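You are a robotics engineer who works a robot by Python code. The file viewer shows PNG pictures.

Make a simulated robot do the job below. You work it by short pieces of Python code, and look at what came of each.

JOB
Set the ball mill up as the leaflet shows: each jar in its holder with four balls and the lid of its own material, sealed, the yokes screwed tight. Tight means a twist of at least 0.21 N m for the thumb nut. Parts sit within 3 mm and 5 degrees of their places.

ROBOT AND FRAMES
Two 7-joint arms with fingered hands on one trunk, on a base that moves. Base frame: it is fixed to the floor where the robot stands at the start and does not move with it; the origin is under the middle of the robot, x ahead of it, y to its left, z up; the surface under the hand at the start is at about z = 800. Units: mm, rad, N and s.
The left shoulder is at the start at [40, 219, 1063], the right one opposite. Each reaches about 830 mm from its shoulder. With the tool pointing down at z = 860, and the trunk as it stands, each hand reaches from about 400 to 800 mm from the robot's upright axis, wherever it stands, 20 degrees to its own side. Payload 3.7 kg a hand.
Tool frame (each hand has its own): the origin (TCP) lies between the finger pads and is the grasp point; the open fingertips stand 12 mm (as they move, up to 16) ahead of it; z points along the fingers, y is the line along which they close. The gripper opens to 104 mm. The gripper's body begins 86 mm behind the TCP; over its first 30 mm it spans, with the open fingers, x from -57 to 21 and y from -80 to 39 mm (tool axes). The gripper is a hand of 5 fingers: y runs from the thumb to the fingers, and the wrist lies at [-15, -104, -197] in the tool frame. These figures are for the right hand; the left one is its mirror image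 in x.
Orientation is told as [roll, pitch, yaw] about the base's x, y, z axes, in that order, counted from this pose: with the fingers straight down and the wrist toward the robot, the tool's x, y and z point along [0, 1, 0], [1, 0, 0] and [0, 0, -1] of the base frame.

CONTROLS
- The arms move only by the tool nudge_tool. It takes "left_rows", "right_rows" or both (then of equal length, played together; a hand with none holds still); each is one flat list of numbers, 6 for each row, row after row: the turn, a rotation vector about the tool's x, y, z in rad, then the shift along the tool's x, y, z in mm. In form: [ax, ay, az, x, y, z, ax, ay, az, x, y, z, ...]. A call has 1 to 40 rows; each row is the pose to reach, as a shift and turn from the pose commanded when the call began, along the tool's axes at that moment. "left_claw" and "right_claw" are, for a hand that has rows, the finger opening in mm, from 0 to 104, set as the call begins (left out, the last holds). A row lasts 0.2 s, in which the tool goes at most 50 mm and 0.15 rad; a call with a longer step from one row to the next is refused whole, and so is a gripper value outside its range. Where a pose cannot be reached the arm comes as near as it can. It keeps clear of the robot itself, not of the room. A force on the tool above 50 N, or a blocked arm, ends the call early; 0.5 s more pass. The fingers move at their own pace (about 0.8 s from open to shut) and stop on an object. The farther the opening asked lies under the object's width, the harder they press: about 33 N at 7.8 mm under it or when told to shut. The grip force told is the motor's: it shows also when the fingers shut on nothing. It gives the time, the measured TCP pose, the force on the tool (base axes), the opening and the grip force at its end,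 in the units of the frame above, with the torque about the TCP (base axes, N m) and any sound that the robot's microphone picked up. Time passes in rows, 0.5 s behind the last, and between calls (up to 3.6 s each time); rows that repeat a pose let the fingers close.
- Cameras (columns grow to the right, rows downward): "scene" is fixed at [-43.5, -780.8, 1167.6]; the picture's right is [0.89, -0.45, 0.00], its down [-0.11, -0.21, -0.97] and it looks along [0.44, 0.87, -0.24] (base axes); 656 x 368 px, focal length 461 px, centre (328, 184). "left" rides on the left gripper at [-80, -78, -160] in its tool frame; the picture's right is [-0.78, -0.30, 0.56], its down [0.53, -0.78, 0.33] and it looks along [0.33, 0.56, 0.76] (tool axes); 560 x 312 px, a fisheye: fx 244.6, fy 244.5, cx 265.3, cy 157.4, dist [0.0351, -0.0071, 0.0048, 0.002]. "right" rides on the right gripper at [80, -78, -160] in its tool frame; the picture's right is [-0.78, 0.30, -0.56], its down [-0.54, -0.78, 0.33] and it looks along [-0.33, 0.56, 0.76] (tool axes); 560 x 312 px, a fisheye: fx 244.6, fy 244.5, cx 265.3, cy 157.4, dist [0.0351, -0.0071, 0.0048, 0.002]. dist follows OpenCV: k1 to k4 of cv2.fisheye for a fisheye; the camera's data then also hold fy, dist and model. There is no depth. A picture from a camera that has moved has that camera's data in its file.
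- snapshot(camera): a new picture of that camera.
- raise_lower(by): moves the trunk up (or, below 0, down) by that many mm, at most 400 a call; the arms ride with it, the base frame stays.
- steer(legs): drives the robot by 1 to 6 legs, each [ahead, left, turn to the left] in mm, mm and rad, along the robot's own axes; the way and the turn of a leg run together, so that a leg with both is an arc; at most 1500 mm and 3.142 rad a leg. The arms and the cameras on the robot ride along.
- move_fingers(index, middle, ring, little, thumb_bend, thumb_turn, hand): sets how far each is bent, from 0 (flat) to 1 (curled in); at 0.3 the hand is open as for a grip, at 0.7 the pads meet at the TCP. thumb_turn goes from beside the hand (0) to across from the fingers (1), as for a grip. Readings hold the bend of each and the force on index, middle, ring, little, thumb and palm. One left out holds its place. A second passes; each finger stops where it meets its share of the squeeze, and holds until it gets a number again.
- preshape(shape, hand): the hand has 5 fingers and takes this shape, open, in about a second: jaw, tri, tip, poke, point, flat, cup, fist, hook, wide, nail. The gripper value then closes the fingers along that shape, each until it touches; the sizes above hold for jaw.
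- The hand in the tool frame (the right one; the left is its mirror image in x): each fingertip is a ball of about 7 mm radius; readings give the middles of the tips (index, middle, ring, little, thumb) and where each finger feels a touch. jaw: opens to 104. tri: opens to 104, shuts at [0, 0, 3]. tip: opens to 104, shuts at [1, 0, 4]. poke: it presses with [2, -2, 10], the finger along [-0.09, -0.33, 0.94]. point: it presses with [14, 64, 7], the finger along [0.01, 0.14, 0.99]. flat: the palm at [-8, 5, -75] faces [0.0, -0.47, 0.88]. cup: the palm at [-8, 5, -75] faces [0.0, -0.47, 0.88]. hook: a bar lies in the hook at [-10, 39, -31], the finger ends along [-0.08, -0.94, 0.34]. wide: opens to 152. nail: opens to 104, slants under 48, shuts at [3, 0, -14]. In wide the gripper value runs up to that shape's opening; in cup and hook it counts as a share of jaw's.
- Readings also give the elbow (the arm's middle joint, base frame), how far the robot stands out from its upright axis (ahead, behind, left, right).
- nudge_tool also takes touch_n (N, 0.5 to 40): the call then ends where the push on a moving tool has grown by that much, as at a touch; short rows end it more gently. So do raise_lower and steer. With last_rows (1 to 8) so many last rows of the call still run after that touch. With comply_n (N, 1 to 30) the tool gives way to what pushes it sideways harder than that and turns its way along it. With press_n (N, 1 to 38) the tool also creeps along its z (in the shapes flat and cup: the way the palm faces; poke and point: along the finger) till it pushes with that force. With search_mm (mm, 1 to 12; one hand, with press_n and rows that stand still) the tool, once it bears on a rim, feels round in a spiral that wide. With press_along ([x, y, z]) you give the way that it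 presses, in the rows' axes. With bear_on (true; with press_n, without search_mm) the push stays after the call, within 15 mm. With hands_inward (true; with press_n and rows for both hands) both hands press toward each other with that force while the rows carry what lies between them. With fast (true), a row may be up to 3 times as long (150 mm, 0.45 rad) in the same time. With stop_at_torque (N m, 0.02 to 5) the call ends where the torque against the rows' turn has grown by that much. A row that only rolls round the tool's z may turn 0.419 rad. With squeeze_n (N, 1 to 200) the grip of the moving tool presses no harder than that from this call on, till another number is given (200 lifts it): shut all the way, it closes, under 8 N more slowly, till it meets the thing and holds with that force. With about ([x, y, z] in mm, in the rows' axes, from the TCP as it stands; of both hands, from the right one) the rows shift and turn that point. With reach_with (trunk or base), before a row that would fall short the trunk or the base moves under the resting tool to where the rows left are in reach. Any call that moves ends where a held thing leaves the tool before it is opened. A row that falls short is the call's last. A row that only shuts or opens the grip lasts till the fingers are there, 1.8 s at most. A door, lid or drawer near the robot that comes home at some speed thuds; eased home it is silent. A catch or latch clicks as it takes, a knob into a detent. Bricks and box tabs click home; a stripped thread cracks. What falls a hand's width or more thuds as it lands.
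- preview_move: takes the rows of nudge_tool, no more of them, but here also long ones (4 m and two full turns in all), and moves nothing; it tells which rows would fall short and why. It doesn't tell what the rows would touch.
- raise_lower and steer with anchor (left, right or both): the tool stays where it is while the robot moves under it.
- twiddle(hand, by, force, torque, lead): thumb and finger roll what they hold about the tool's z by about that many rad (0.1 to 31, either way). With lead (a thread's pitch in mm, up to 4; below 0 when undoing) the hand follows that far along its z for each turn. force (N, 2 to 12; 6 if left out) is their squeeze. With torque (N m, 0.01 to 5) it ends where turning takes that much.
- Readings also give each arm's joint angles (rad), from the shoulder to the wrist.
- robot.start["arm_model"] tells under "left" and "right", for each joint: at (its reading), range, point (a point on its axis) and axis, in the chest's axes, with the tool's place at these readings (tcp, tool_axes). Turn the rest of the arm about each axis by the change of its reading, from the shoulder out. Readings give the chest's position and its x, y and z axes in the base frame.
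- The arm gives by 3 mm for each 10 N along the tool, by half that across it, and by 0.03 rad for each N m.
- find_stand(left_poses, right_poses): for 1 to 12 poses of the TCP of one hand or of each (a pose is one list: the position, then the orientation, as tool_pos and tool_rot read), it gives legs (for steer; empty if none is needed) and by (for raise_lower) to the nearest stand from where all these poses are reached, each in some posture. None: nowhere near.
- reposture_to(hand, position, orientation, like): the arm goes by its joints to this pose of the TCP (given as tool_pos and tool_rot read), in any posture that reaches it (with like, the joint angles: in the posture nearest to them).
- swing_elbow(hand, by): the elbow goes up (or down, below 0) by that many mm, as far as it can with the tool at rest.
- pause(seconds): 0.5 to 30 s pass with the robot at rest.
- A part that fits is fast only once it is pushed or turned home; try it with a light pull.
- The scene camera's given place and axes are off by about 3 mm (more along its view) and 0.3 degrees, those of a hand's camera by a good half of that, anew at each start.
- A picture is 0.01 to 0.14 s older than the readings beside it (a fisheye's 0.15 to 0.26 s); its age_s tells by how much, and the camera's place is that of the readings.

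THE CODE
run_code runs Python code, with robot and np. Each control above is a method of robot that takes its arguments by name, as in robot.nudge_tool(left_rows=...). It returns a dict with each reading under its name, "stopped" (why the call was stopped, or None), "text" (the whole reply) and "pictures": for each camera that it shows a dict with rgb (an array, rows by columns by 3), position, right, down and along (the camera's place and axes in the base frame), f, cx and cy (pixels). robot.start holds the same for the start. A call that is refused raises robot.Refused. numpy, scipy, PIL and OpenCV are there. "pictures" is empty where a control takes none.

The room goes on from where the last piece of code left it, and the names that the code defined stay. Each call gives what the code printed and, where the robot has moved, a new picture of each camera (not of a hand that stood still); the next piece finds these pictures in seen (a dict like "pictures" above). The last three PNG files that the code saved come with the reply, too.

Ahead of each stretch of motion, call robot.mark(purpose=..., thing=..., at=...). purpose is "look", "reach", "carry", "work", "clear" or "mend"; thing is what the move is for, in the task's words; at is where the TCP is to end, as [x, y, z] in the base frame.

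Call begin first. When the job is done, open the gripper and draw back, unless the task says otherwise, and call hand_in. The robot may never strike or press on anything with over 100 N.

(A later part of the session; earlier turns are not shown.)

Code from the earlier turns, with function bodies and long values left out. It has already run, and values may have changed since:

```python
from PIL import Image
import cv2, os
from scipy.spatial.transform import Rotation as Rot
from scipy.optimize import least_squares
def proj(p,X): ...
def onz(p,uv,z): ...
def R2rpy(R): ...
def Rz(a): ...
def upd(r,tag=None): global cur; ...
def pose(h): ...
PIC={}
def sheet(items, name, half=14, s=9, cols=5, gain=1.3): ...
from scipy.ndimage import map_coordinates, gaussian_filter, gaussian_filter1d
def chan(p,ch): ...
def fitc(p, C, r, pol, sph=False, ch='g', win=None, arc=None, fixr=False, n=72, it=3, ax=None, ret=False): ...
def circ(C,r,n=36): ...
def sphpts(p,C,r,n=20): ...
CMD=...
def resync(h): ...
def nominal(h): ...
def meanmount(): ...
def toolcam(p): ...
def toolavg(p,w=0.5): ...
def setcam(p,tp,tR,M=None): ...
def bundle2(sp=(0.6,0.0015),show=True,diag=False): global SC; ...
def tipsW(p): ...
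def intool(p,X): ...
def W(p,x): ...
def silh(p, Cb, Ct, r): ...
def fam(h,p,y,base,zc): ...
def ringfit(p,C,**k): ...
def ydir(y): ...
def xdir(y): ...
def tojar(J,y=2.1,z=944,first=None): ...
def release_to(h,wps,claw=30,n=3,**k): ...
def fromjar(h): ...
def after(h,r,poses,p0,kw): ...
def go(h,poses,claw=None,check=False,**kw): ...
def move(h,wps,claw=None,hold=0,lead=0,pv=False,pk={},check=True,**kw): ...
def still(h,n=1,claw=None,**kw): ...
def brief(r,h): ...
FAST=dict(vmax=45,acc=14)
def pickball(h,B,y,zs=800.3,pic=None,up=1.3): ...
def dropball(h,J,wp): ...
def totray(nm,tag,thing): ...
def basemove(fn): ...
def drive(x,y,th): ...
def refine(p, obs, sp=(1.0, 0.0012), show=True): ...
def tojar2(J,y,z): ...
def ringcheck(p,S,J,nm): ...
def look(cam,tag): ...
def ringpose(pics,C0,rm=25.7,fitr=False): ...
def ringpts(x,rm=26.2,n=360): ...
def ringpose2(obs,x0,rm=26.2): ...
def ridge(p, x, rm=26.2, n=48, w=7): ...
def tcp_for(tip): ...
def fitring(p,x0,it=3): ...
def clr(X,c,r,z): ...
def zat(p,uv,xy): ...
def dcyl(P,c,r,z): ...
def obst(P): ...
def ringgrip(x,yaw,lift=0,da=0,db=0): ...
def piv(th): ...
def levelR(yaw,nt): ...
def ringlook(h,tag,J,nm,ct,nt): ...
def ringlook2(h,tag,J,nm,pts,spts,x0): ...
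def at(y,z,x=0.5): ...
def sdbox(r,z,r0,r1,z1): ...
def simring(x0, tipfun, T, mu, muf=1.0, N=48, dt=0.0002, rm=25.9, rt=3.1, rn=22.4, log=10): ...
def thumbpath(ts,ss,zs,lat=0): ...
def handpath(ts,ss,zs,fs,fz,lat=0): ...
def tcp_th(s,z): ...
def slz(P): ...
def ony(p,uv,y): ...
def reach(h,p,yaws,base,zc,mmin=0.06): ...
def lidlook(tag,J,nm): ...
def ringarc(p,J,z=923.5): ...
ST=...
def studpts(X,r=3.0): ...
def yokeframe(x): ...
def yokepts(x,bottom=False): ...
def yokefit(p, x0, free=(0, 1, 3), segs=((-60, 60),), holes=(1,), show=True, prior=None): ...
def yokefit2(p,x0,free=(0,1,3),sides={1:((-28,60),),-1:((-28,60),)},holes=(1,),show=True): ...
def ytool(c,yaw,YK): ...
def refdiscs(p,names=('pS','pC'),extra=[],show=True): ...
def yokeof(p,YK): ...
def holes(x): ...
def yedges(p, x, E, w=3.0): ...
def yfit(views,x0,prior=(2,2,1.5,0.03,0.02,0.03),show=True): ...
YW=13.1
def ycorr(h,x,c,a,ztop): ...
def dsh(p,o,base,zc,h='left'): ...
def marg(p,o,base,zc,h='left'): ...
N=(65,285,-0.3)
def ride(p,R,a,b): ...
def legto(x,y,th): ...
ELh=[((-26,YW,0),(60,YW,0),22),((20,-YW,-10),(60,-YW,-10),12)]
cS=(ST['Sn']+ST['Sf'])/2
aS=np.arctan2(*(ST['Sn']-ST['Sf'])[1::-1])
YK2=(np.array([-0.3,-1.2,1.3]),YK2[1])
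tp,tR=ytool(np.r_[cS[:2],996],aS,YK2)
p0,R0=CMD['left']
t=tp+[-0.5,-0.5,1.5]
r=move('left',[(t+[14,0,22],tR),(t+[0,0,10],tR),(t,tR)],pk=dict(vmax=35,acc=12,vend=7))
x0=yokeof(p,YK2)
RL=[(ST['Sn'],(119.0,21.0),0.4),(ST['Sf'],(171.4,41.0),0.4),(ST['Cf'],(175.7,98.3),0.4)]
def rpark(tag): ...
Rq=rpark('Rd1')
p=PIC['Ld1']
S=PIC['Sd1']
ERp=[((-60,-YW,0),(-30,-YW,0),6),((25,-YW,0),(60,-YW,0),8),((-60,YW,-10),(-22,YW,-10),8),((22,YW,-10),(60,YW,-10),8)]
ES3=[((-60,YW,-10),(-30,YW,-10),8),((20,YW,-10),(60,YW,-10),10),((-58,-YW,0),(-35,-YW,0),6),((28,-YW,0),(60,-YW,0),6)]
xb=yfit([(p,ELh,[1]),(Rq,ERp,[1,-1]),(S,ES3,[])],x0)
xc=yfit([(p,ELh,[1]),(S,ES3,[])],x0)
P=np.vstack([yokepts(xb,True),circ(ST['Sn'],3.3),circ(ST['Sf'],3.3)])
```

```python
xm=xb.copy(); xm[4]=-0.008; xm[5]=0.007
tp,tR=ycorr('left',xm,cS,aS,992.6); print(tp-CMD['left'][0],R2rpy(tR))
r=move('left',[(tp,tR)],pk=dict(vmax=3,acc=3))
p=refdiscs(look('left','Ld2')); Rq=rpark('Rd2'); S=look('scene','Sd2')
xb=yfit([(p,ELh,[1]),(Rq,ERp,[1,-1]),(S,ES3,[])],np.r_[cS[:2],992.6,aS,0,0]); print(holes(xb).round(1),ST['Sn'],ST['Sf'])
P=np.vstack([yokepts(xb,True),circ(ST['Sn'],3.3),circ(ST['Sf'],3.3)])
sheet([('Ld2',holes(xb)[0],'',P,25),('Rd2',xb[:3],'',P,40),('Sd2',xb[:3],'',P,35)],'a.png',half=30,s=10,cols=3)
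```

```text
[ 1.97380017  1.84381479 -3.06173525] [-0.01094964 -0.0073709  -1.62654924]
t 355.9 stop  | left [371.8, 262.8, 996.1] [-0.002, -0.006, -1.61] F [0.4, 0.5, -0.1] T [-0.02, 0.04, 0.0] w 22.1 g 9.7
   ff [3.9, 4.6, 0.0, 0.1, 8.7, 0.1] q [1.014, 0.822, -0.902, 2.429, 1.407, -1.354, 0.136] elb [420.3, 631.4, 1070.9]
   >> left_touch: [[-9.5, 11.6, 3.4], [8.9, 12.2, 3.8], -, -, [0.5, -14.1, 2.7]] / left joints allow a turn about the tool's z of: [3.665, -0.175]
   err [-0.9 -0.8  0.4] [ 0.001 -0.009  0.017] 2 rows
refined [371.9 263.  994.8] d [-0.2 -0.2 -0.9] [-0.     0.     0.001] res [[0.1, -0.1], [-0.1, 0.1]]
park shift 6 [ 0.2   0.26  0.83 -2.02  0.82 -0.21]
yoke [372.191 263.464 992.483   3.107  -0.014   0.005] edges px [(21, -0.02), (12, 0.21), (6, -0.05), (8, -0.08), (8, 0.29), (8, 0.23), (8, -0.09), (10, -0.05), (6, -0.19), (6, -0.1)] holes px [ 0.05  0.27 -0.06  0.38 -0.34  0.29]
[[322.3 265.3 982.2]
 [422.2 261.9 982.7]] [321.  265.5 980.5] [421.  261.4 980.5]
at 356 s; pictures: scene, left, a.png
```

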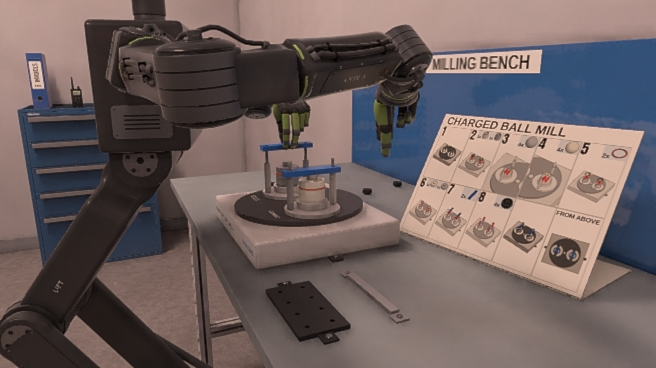

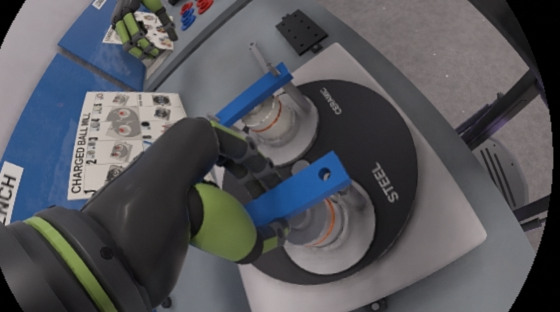

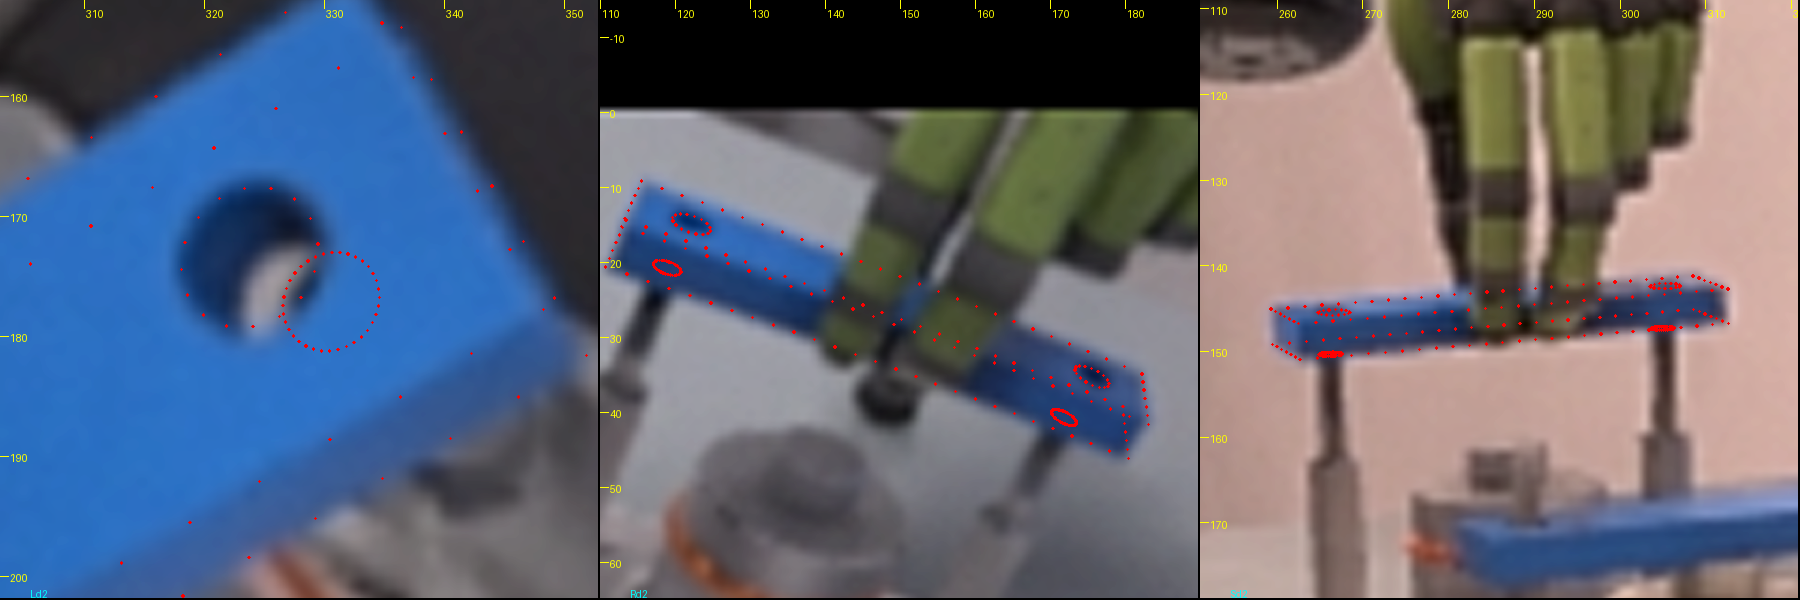

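```python
p0,R0=CMD['left']; p1=p0+[-1.1,-0.1,0]; R1=Rz(-0.006)@R0
r=go('left',[(p1+[0,0,-z],R1) for z in (0.3,2,3.5,5.5,8,11,15,19,23)],touch_n=3)
print(pose('left')[0])
if pose('left')[0][2]<989: r=still('left',8,press_n=5)
p=refdiscs(look('left','Ld3')); Rq=rpark('Rd3'); S=look('scene','Sd3')
xb=yfit([(p,ELh,[]),(Rq,ERp,[]),(S,ES3,[])],np.r_[cS[:2],p['ep'][2]-1.5,aS,0,0]); print(holes(xb).round(1),ST['Sn'],ST['Sf'])
P=np.vstack([yokepts(xb,True),circ(ST['Sn'],3.3),circ(ST['Sf'],3.3)])
sheet([('Ld3',holes(xb)[0],'',P,35),('Rd3',xb[:3],'',None,40),('Sd3',xb[:3],'',None,35)],'a.png',half=30,s=10,cols=3)
```

```text
t 358.1 stop  | left [372.6, 261.9, 972.7] [-0.003, -0.005, -1.619] F [-0.5, -0.1, -1.8] T [0.0, -0.03, 0.02] w 22.2 g 10.1
   ff [4.0, 4.7, 0.1, 0.0, 8.7, 0.1] q [0.953, 0.834, -0.935, 2.426, 1.346, -1.316, 0.096] elb [412.1, 637.8, 1060.3]
   >> left_touch: [[-8.6, 12.3, 3.9], [9.0, 12.7, 4.1], -, -, [-0.2, -13.7, 1.4]] / left joints allow a turn about the tool's z of: [3.665, -0.175]
   err [ 1.  -1.6 -0. ] [ 0.002 -0.008  0.014] 9 rows
[372.6 261.9 972.7]
t 359.9 stop  | left [372.0, 262.0, 963.4] [-0.002, -0.006, -1.622] F [-0.5, 0.4, 4.0] T [-0.03, 0.01, -0.01] w 22.7 g 9.8
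   ff [4.5, 4.6, 0.0, 0.1, 9.4, 0.0] q [0.925, 0.841, -0.949, 2.424, 1.316, -1.297, 0.08] elb [410.7, 643.3, 1053.9]
   >> left_mean force: [-0.04, 0.16, 0.81] / left_touch: [[-9.0, 11.8, 4.7], [8.6, 12.1, 3.8], -, -, [0.8, -13.9, 1.9]] / left joints allow a turn about the tool's z of: [3.665, -0.175]
   err [ 0.4 -1.5 -9.3] [ 0.001 -0.009  0.011] 8 rows
refined [371.1 263.2 963.2] d [-0.6  0.5 -0.8] [-0.0002  0.0001  0.0015] res [[0.2, -0.1], [-0.2, 0.1]]
park shift 6 [ 0.55  0.15 -0.02 -0.88  0.83  0.46]
yoke [371.006 263.613 961.086   3.095  -0.005  -0.002] edges px [(19, 0.09), (12, 0.18), (5, 0.28), (8, -0.05), (8, 0.21), (8, 0.16), (8, -0.06), (10, -0.08), (6, -0.26), (6, 0.03)] holes px []
[[321.  266.  951.2]
 [420.9 261.3 951. ]] [321.  265.5 980.5] [421.  261.4 980.5]
at 360 s; pictures: scene, left, a.png
```

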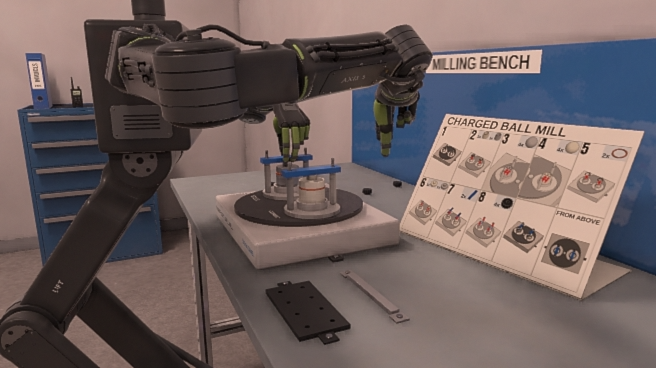

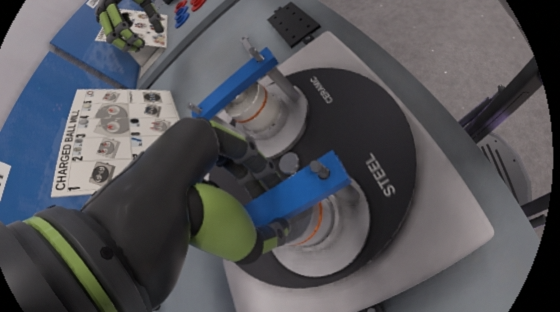

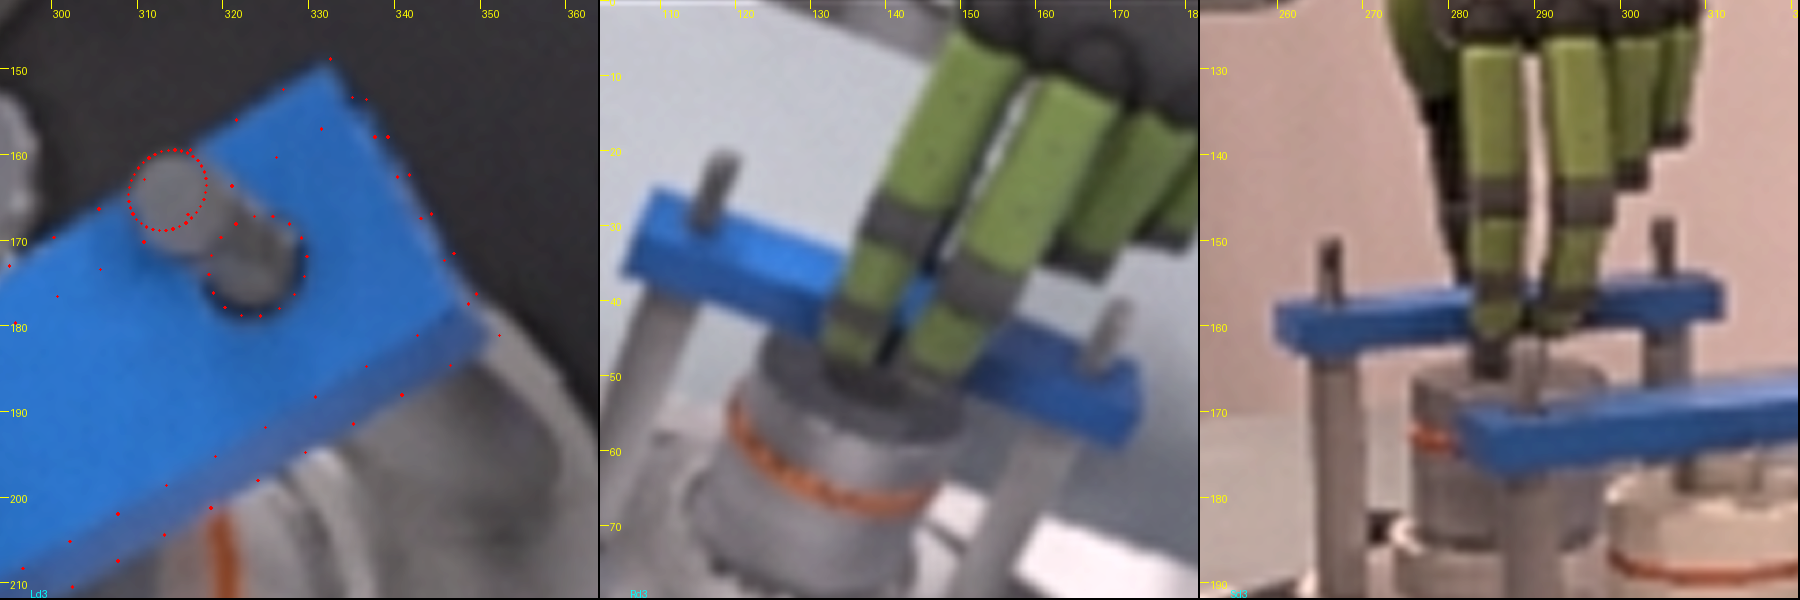

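```python
NUT={'A':np.array([680.3,385.9,815.3]),'B':np.array([802.7,248.3,815.3]),'C':np.array([815.9,421.2,815.3]),'D':np.array([448.5,601.5,815.3])}
def nutpts(X,h=15,r=14,rh=3.5): return np.vstack([circ(X,r),circ(X-[0,0,h],r),circ(X,rh)])
items=[(t,NUT[k]-[0,0,7],k,nutpts(NUT[k]),hf) for t,k,hf in (('La2','A',26),('La2','C',22),('Lc1','B',26),('Lz','A',26),('Ls','D',16),('Sd3','A',9),('Rd3','D',9),('Ln','D',16))]
sheet(items,'a.png',half=22,s=9,cols=4,gain=2.2)
sheet([it[:3]+(None,it[4]) for it in items],'b.png',half=22,s=9,cols=4,gain=2.2)
```

```text
at 360 s; pictures: a.png, b.png
```

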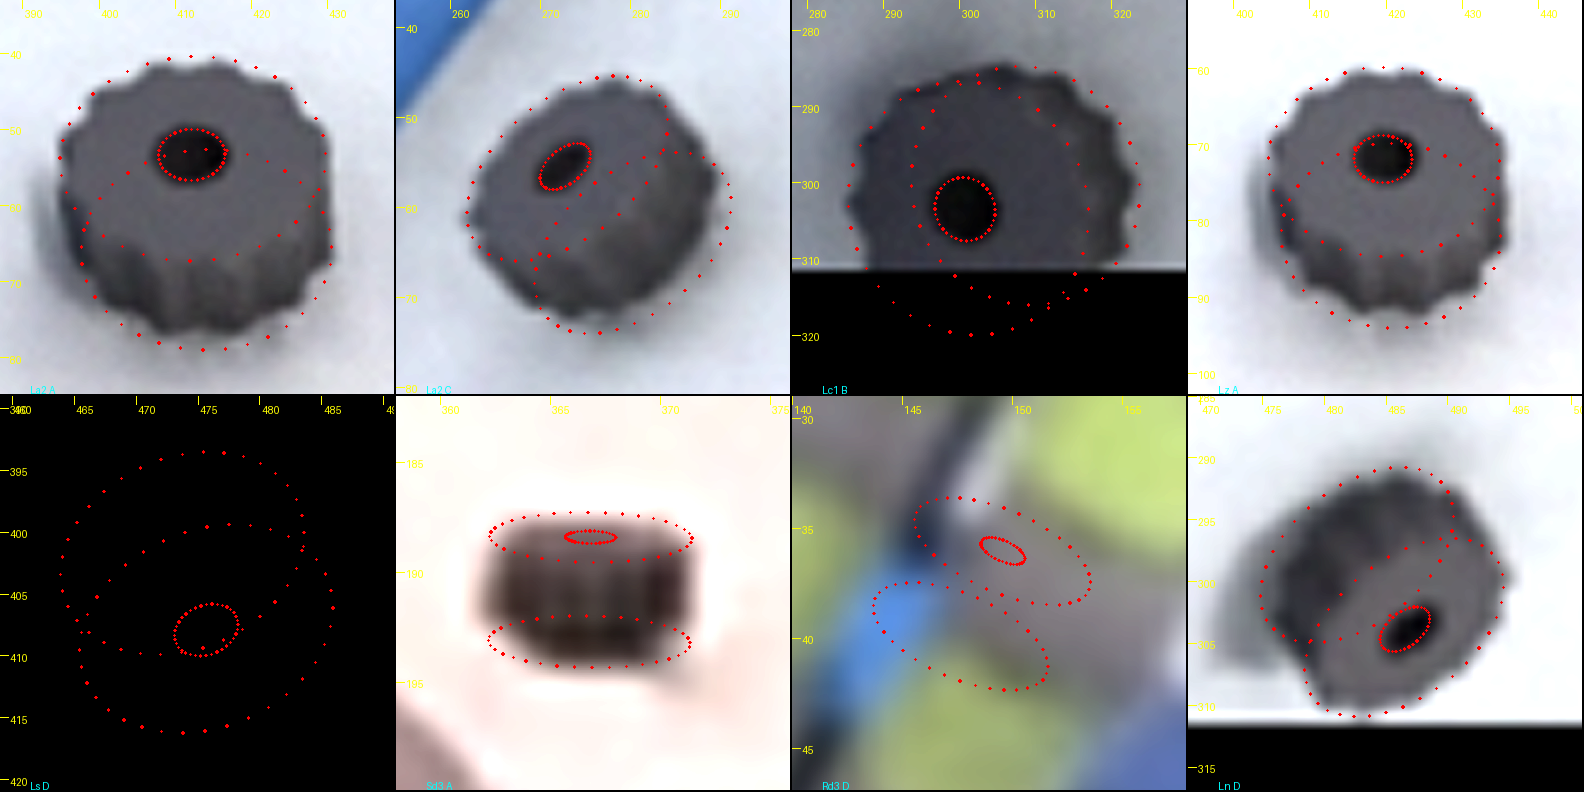

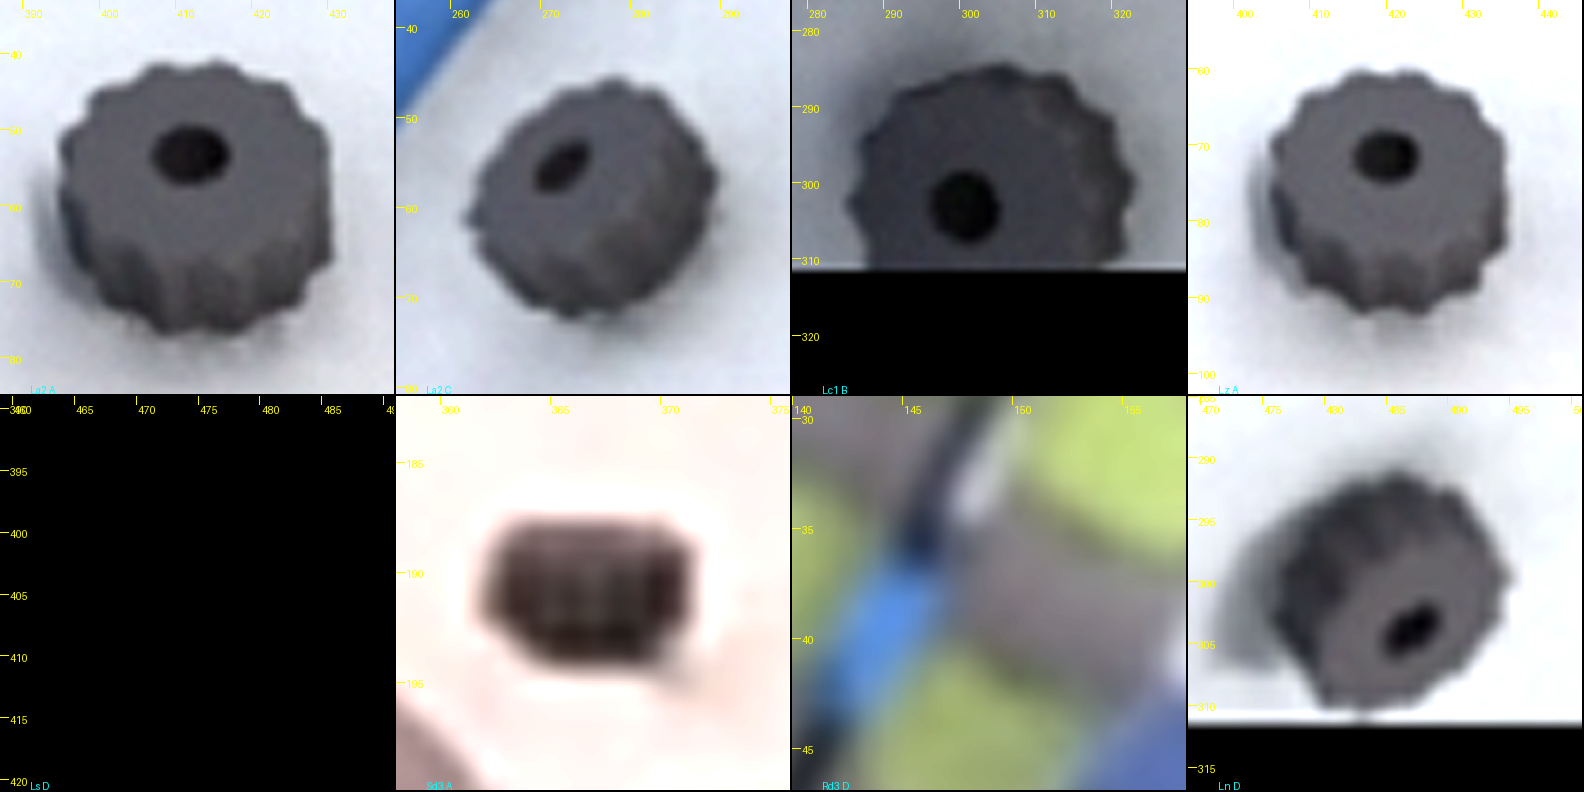

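```python
robot.mark(purpose='clear',thing='second yoke',at=[380,265,1015])
r=still('left',1,claw=42)
p0,R0=CMD['left']; X=NUT['A']
robot.mark(purpose='reach',thing='first thumb nut',at=[X[0],X[1],813.5])
wp=[((p0[0],p0[1],1000),R0),((p0[0]+25,p0[1]+12,1018),R0),((540,335,1000),None),((X[0],X[1],885),-1.5)]
move('left',wp+[((X[0],X[1],812),-1.5)],pv=True,pk=FAST)
r=move('left',wp,pk=FAST)
r=upd(robot.preshape(shape='tip',hand='left')); brief(r,'left'); print(r['left_fingertips'],r['left_bend'])
p=look('left','Le1'); S=look('scene','Se1')
def nutfit(p,X,show=True):
    f=fitc(p,X,3.6,1,win=2.5,fixr=True); 
    if show: print('nut hole',f['C'].round(1),round(f['res'],2),f['n'],'in tool',intool(p,f['C']).round(1),'uv',f['uv'].round(1))
    return f['C']
c=nutfit(p,X)
sheet([('Le1',c,'',nutpts(c,11.5),30),('Se1',cS-[0,0,25],'',None,35)],'a.png',half=30,s=10,gain=1.8)
```

```text
t 362.2 stop  | left [372.3, 262.5, 963.5] [-0.006, -0.004, -1.62] F [0.2, -0.4, -0.4] T [-0.03, 0.01, -0.03] w 42.1 g 0.1
   ff [0.0, 0.0, 0.0, 0.1, 0.1, 0.1] q [0.927, 0.841, -0.949, 2.424, 1.318, -1.299, 0.082] elb [407.7, 641.7, 1055.3]
   >> left_mean force: [0.05, -0.09, 0.27] / left joints allow a turn about the tool's z of: [3.665, -0.175]
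   err [ 0.8 -0.9  0.1] [ 0.003 -0.005  0.013] 1 rows
14 rows: every row is in reach
left fingertips at the last pose, as now bent (base frame): [[673.0, 359.0, 808.0], [691.0, 361.0, 808.0], [704.0, 397.0, 868.0], [716.0, 399.0, 876.0], [678.0, 417.0, 809.0]]
t 365.6 stop  | left [681.3, 386.5, 884.9] [0.007, 0.001, -1.494] F [-0.3, -0.1, -0.3] T [-0.05, -0.01, 0.01] w 42.1 g 0.0
   ff [0.0, 0.1, 0.1, 0.0, 0.0, 0.0] q [0.981, 0.766, -0.815, 1.18, 1.602, -1.323, -1.018] elb [423.2, 619.8, 1058.2]
   >> left joints allow a turn about the tool's z of: [0.873, -3.84]
   err [ 1.   0.6 -0.1] [ 0.002 -0.007  0.006] 12 rows
t 366.4 stop  | left [681.2, 386.7, 884.9] [0.007, 0.001, -1.494] F [0.1, 0.6, -0.2] T [0.04, -0.01, -0.01] w 103.8 g 0.1
   ff [0.0, 0.1, 0.0, 0.0, 0.1, 0.0] q [0.981, 0.766, -0.815, 1.18, 1.602, -1.323, -1.018] elb [423.6, 619.5, 1060.2]
[[-0.1, 58.5, 2.2], [9.3, -3.8, -45.0], [24.0, -7.0, -54.5], [35.8, -9.3, -62.5], [-0.1, -59.4, 2.1]] [0.3, 0.91, 0.95, 0.96, 0.33, 0.98]
nut hole [680.2 384.7 815.3] 0.19 1.0 in tool [-1.6  1.9 69.5] uv [306.1 214. ]
at 366 s; pictures: scene, left, a.png
```

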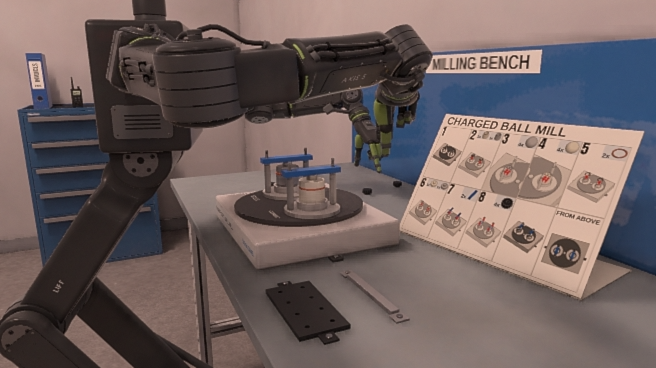

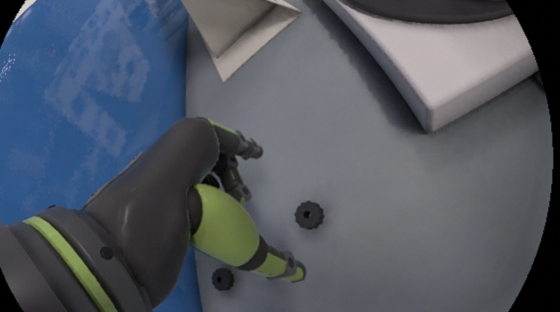

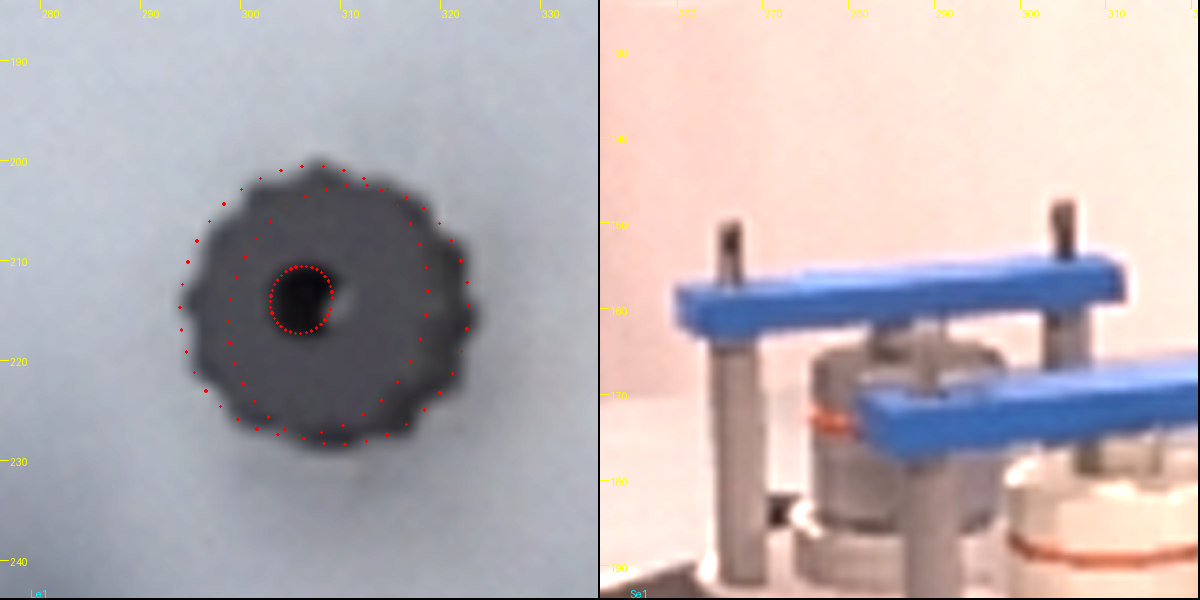

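```python
def nutsil(p,X,hh=11.5,r=13.5,skip=None,show=True):
    # fit of the head's outline (top edge on the far side, lower edge on the near side); X: middle of the top face
    X=np.array(X,float); img=gaussian_filter(chan(p,'g'),0.4)
    for it in range(3):
        v=p['position']-X; v[2]=0; v/=np.linalg.norm(v); A=[];b=[]
        for an in np.linspace(0,2*np.pi,56,endpoint=False):
            e=np.array([np.cos(an),np.sin(an),0]); C=X if (p['position']-X-r*e)@e<0 else X-[0,0,hh]
            if skip is not None and skip(p['eR'].T@e): continue
            s=np.linspace(-3,3,31); uv=proj(p,C+np.outer(r+s,e)); I=map_coordinates(img,[uv[:,1],uv[:,0]],order=1)
            lo,hi=I[:5].mean(),I[-4:].mean()
            if hi-lo>15:
                j=np.where(I<(lo+hi)/2)[0][-1]
                if j<30: A.append([e[0],e[1],1]); b.append(s[j]+0.2*((lo+hi)/2-I[j])/(I[j+1]-I[j]))
        A=np.array(A);b=np.array(b); s=least_squares(lambda x:np.r_[A@x-b,x[2]*2],[0,0,0],loss='soft_l1',f_scale=0.5); X[:2]+=s.x[:2]
    if show: print('nut outline',X.round(1),'dr',s.x[2].round(2),len(b),'in tool',intool(p,X).round(1))
    return X
c=nutsil(p,c)
p0,R0=CMD['left']; d=c-(p['ep']+p['eR']@[-0.3,-0.4,69.5]); d[2]=0; print(d)
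r=move('left',[(p0+d+[0,0,-35],R0),(p0+d+[0,0,-63],R0)],claw=42,pk=dict(vmax=30,acc=12,vend=6))
print(r['left_fingertips'])
p=look('left','Le2'); c=nutsil(p,c,skip=lambda e:e[1]<-0.6); nutfit(p,c)
sheet([('Le2',c,'',np.vstack([nutpts(c,11.5),sphpts(p,tipsW(p)[0],7),sphpts(p,tipsW(p)[4],7)]),45)],'a.png',half=40,s=10,gain=1.8)
```

```text
nut outline [679.8 385.4 815.3] dr 0.49 56 in tool [-2.   1.2 69.5]
[-1.57955122 -1.77203386  0.        ]
t 368.1 stop  | left [678.7, 385.6, 822.0] [0.007, 0.003, -1.494] F [0.0, -0.5, 0.8] T [0.0, -0.02, -0.01] w 40.1 g 0.1
   ff [0.1, 0.0, 0.0, 0.0, 0.0, 0.0] q [0.906, 0.728, -0.848, 1.093, 1.606, -1.22, -1.121] elb [415.4, 612.9, 1038.9]
   >> left joints allow a turn about the tool's z of: [0.698, -3.665]
   err [-0.   1.5  0. ] [ 0.004 -0.007  0.006] 6 rows
[[-0.2, 26.7, 3.6], [8.6, -4.2, -46.8], [25.0, -8.4, -54.0], [36.5, -7.9, -62.0], [0.4, -28.1, 3.2]]
nut outline [679.2 385.6 815.3] dr 0.38 39 in tool [-0.4  0.7  6.5]
nut hole [679.5 385.3 815.3] 0.28 1.0 in tool [-0.1  1.   6.5] uv [272.7 204.9]
at 368 s; pictures: scene, left, a.png
```

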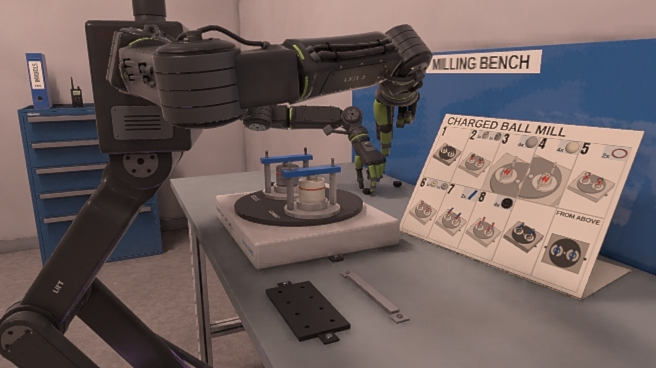

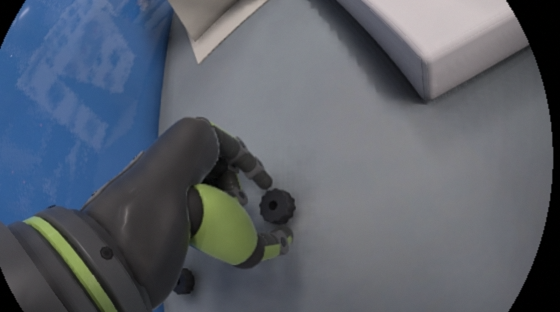

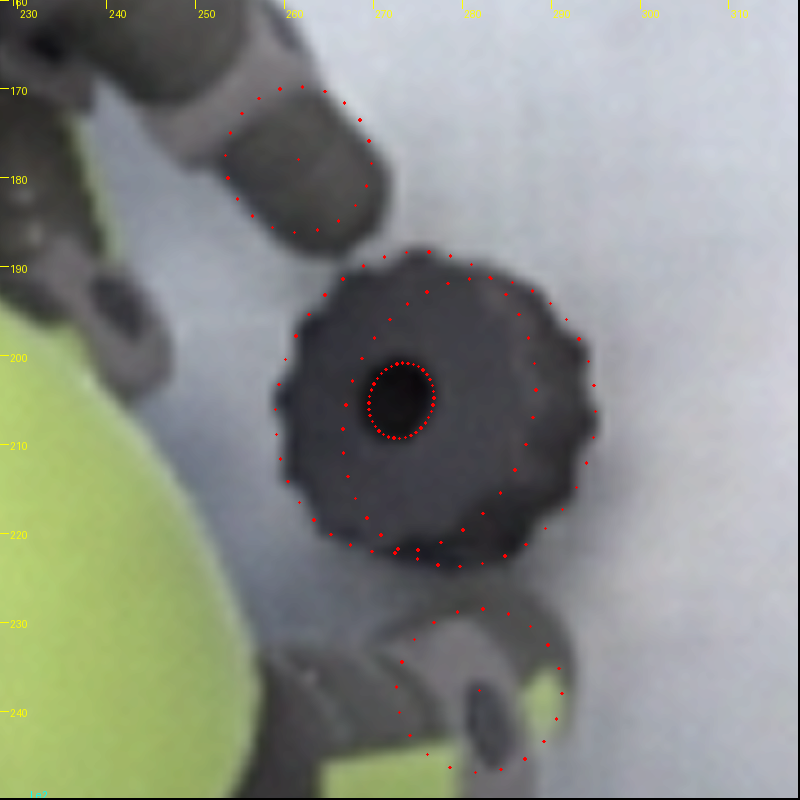

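```python
p0,R0=CMD['left']; d=R0@np.array([-0.3,1.3,0]); d[2]=0
r=go('left',[(p0+d+[0,0,-z],R0) for z in (3.5,6.5,8.3)],touch_n=2)
r=still('left',2,claw=12,squeeze_n=6)
print(r['left_fingertips'])
p=look('left','Le3'); c=nutsil(p,c,skip=lambda e:abs(e[1])>0.6); c2=nutfit(p,c)
sheet([('Le3',c,'',np.vstack([nutpts(c,11.5),sphpts(p,tipsW(p)[0],7),sphpts(p,tipsW(p)[4],7)]),45)],'a.png',half=40,s=10,gain=1.8)
```

```text
t 369.2 stop  | left [678.9, 384.4, 815.5] [0.007, 0.001, -1.494] F [-0.7, -0.5, 0.2] T [-0.04, -0.02, 0.02] w 41.7 g 0.1
   ff [0.0, 0.0, 0.0, 0.0, 0.0, 0.0] q [0.895, 0.717, -0.848, 1.08, 1.602, -1.21, -1.133] elb [416.8, 608.2, 1033.1]
   >> left joints allow a turn about the tool's z of: [0.698, -3.665]
   err [0.4 1.6 1.8] [ 0.002 -0.007  0.006] 3 rows
t 370.5 stop  | left [678.8, 384.4, 815.5] [0.007, 0.001, -1.494] F [0.4, 0.2, -0.5] T [0.03, 0.02, 0.02] w 23.6 g 6.1
   ff [5.2, 0.0, 0.0, 0.1, 5.1, 0.1] q [0.895, 0.717, -0.848, 1.08, 1.602, -1.21, -1.131] elb [414.2, 611.2, 1036.0]
   >> left_mean force: [-0.07, 0.02, 0.29] / left_touch: [[2.3, 13.8, 3.4], -, -, -, [2.1, -14.1, 3.2]] / left joints allow a turn about the tool's z of: [0.698, -3.665]
   err [0.3 1.6 1.8] [ 0.002 -0.007  0.006] 2 rows
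[[-0.1, 19.0, 4.1], [7.6, -3.0, -53.0], [25.0, -7.1, -61.3], [36.2, -6.6, -66.6], [0.6, -20.6, 3.8]]
nut outline [681.3 384.8 815.3] dr 0.52 23 in tool [ 2.6 -0.1 -0.4]
nut hole [681.4 384.4 815.3] 0.21 0.9444444444444444 in tool [ 2.6  0.3 -0.4] uv [265.7 205.8]
at 370 s; pictures: scene, left, a.png
```

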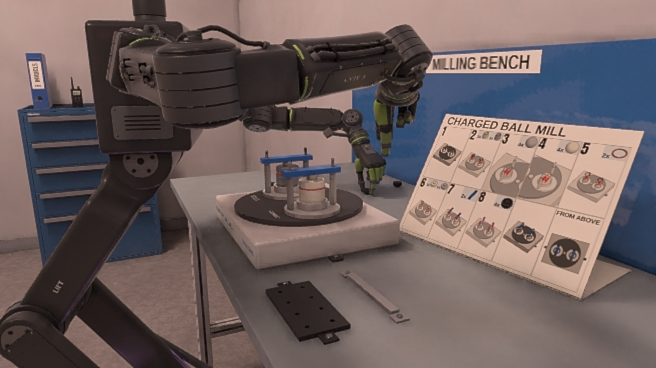

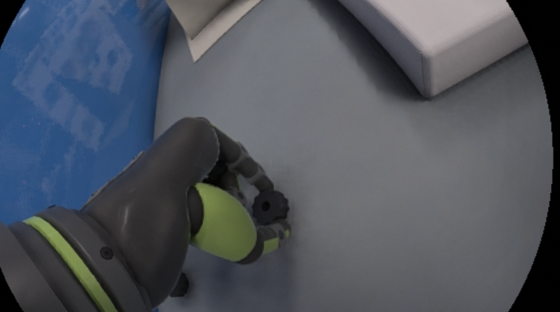

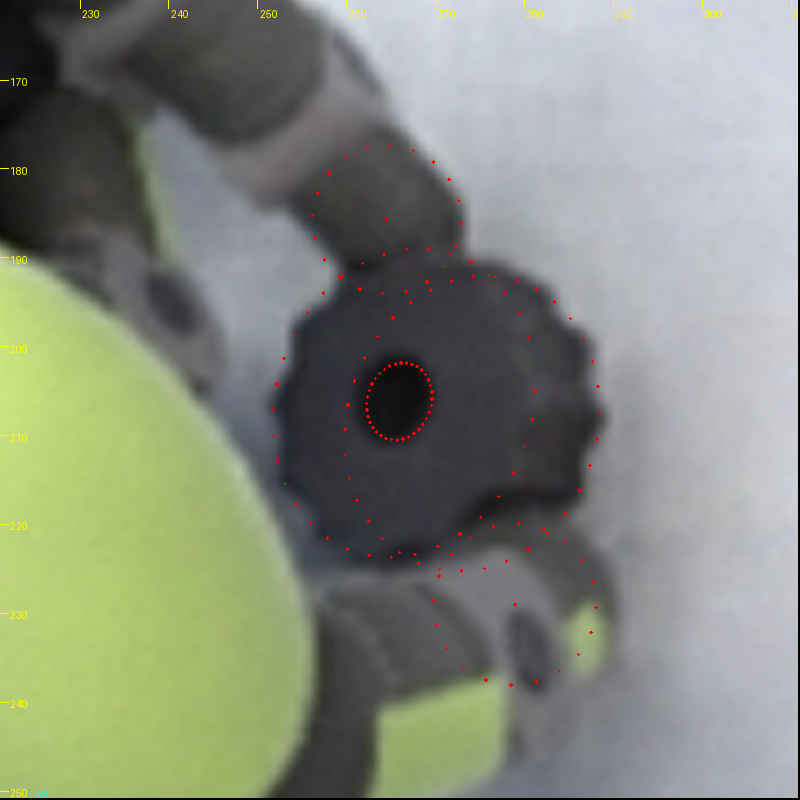

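```python
p=look('left','Le4'); c=nutsil(p,c,skip=lambda e:abs(e[1])>0.6); c2=nutfit(p,c)
sheet([('Le3',c,'',None,25),('Le4',c,'',None,25)],'a.png',half=35,s=10,gain=2.6)
```

```text
nut outline [681.3 384.8 815.3] dr 0.53 23 in tool [ 2.6 -0.1 -0.4]
nut hole [681.4 384.3 815.3] 0.37 1.0 in tool [ 2.7  0.4 -0.4] uv [265.6 205.7]
at 370 s; pictures: a.png
```

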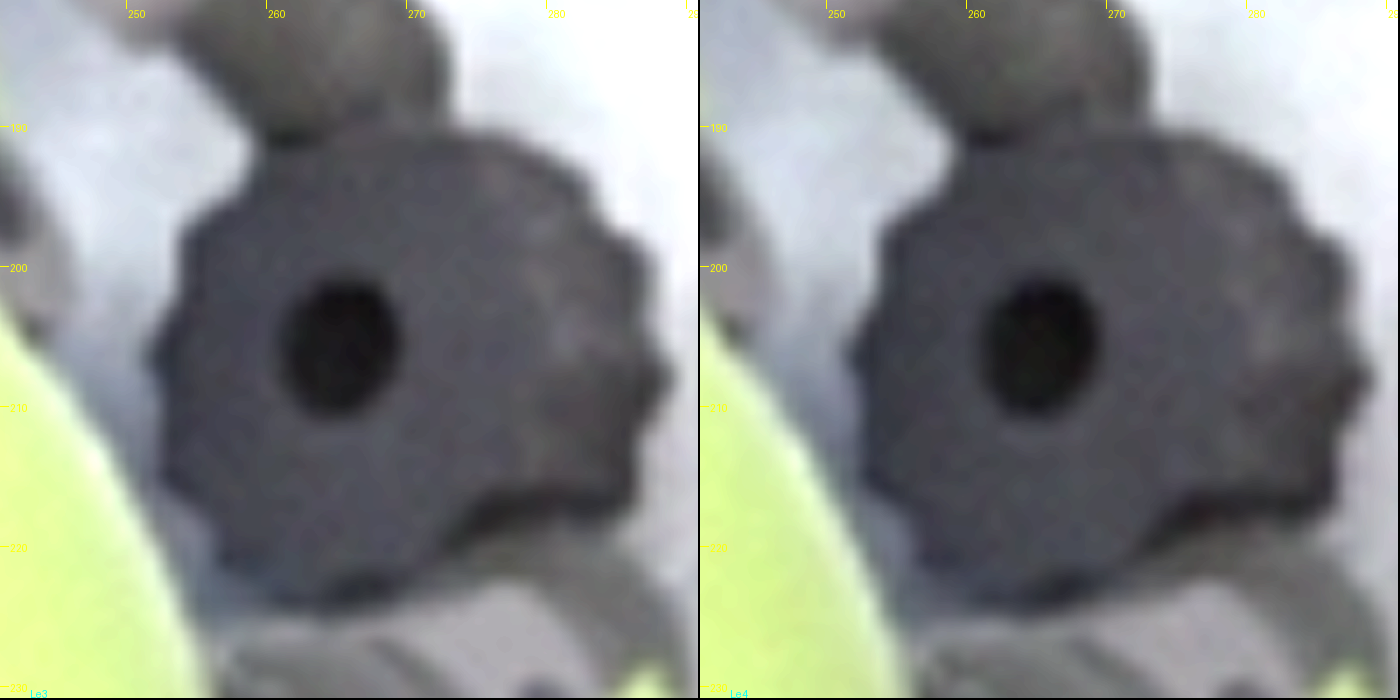

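```python
def ribs(p,X,hh=11.5,r=13.6,skip=None,Ns=(12,)):
    img=gaussian_filter(chan(p,'g'),0.3); AN=[];b=[]
    for an in np.linspace(0,2*np.pi,180,endpoint=False):
        e=np.array([np.cos(an),np.sin(an),0]); k=(p['position']-X-r*e)@e
        if abs(k)<12: continue
        C=X if k<0 else X-[0,0,hh]
        if skip is not None and skip(p['eR'].T@e): continue
        s=np.linspace(-3,3,31); uv=proj(p,C+np.outer(r+s,e))
        if uv[:,1].max()>310: continue
        I=map_coordinates(img,[uv[:,1],uv[:,0]],order=3); lo,hi=I[:5].mean(),I[-4:].mean()
        if hi-lo>15:
            j=np.where(I<(lo+hi)/2)[0][-1]
            if j<30: AN.append(an); b.append(s[j]+0.2*((lo+hi)/2-I[j])/(I[j+1]-I[j]))
    AN=np.array(AN);b=np.array(b); out=[]
    for n in Ns:
        A=np.c_[np.ones(len(AN)),np.cos(AN),np.sin(AN),np.cos(2*AN),np.sin(2*AN),np.cos(n*AN),np.sin(n*AN)]; x=np.linalg.lstsq(A,b,rcond=1e-2)[0]; out.append((n,round(np.hypot(*x[5:]),2),round(np.arctan2(x[6],x[5])/n,3)))
    return out
print('A before',ribs(PIC['Le1'],np.array([679.8,385.4,815.3]),Ns=range(10,18)))
print('A before',ribs(PIC['Le2'],np.array([679.2,385.6,815.3]),skip=lambda e:e[1]<-0.6,Ns=(12,14,16)))
print('A now',ribs(PIC['Le4'],c,skip=lambda e:abs(e[1])>0.75,Ns=(12,14,16)))
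def topview(p,X,half=18,s=14,gain=2.4):
    g=np.arange(-half,half,1/s); U,V=np.meshgrid(g,-g); P=X+np.stack([U,V,0*U],-1); uv=proj(p,P.reshape(-1,3)).reshape(len(g),len(g),2).astype(np.float32)
    return np.clip(cv2.remap(p['rgb'],uv[...,0],uv[...,1],cv2.INTER_CUBIC)*gain,0,255).astype(np.uint8)
Image.fromarray(np.hstack([topview(PIC['Le1'],np.array([679.8,385.4,815.3]),gain=2),topview(PIC['Le2'],np.array([679.2,385.6,815.3])),topview(PIC['Le4'],c)])).save('a.png')
```

```text
A before [(10, 0.08, 0.213), (11, 0.05, 0.072), (12, 0.53, 0.102), (13, 0.08, -0.137), (14, 0.04, -0.003), (15, 0.02, 0.068), (16, 0.06, 0.078), (17, 0.03, 0.002)]
A before [(12, 0.56, 0.105), (14, 0.15, 0.062), (16, 0.04, 0.158)]
A now [(12, 0.62, 0.141), (14, 0.34, 0.096), (16, 0.03, 0.099)]
at 370 s; pictures: a.png
```

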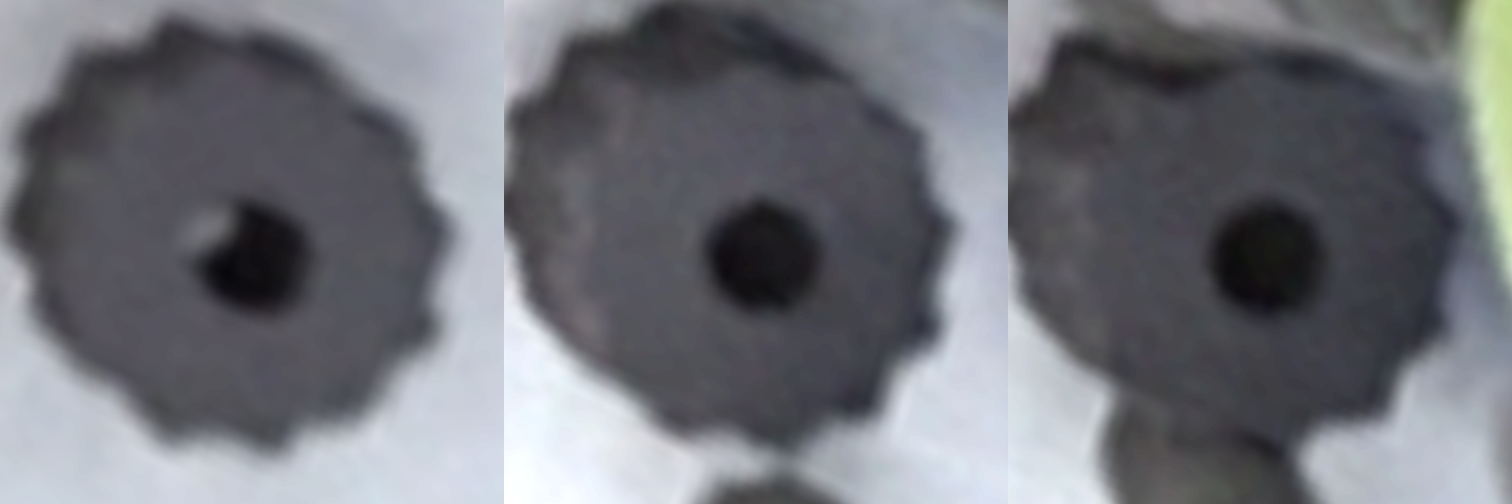

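```python
robot.mark(purpose='mend',thing='first thumb nut',at=[681.3,384.7,814.5])
p=PIC['Le4']; p0,R0=CMD['left']; R1=Rz(-0.199)@R0; d=c-(p['ep']+Rz(-0.199)@p['eR']@[0.2,-0.4,0]); d[2]=-0.8; print(d)
r=go('left',[(p0+d*0.4,Rz(-0.08)@R0),(p0+d,R1)],claw=36)
r=still('left',2,claw=12,squeeze_n=6)
print(r['left_fingertips'])
p=look('left','Le5'); c=nutsil(p,c,skip=lambda e:abs(e[1])>0.6); c2=nutfit(p,c); print(ribs(p,c,skip=lambda e:abs(e[1])>0.75))
sheet([('Le5',c,'',np.vstack([nutpts(c,11.5),sphpts(p,tipsW(p)[0],7),sphpts(p,tipsW(p)[4],7)]),35)],'a.png',half=35,s=10,gain=2.2)
```

```text
[ 2.32671937 -0.06189093 -0.8       ]
t 371.4 stop  | left [680.5, 383.8, 812.3] [0.008, -0.001, -1.689] F [-0.4, 0.7, -0.1] T [-0.05, -0.03, 0.02] w 34.5 g 0.1
   ff [0.0, 0.1, 0.0, 0.0, 0.0, 0.1] q [0.958, 0.644, -0.853, 0.916, 1.641, -1.342, -1.382] elb [430.1, 588.2, 1043.3]
   >> left joints allow a turn about the tool's z of: [0.524, -3.665]
   err [-0.3  1.1 -0.6] [-0.002 -0.008  0.01 ] 2 rows
t 372.5 stop  | left [680.3, 383.9, 812.3] [0.007, -0.001, -1.689] F [-1.3, -0.9, -0.2] T [0.01, -0.01, 0.0] w 25.6 g 5.6
   ff [5.2, 0.1, 0.0, 0.0, 5.2, 0.0] q [0.96, 0.642, -0.855, 0.915, 1.641, -1.342, -1.382] elb [430.6, 584.5, 1039.1]
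   >> left_mean force: [0.19, -0.13, 0.17] / left_touch: [[0.9, 13.8, 3.8], -, -, -, [-0.9, -14.0, 2.3]] / left joints allow a turn about the tool's z of: [0.524, -3.665]
   err [-0.5  1.2 -0.6] [-0.002 -0.007  0.01 ] 2 rows
[[-0.1, 19.1, 3.8], [9.5, -3.6, -53.8], [24.7, -7.0, -60.9], [36.4, -7.1, -67.3], [-0.1, -20.0, 3.2]]
nut outline [682.  384.2 815.3] dr 0.36 22 in tool [ 1.2  0.2 -2.6]
nut hole [682.6 384.1 815.3] 0.28 1.0 in tool [ 1.8  0.2 -2.6] uv [264.9 204.9]
[(12, 0.55, 0.085)]
at 372 s; pictures: scene, left, a.png
```

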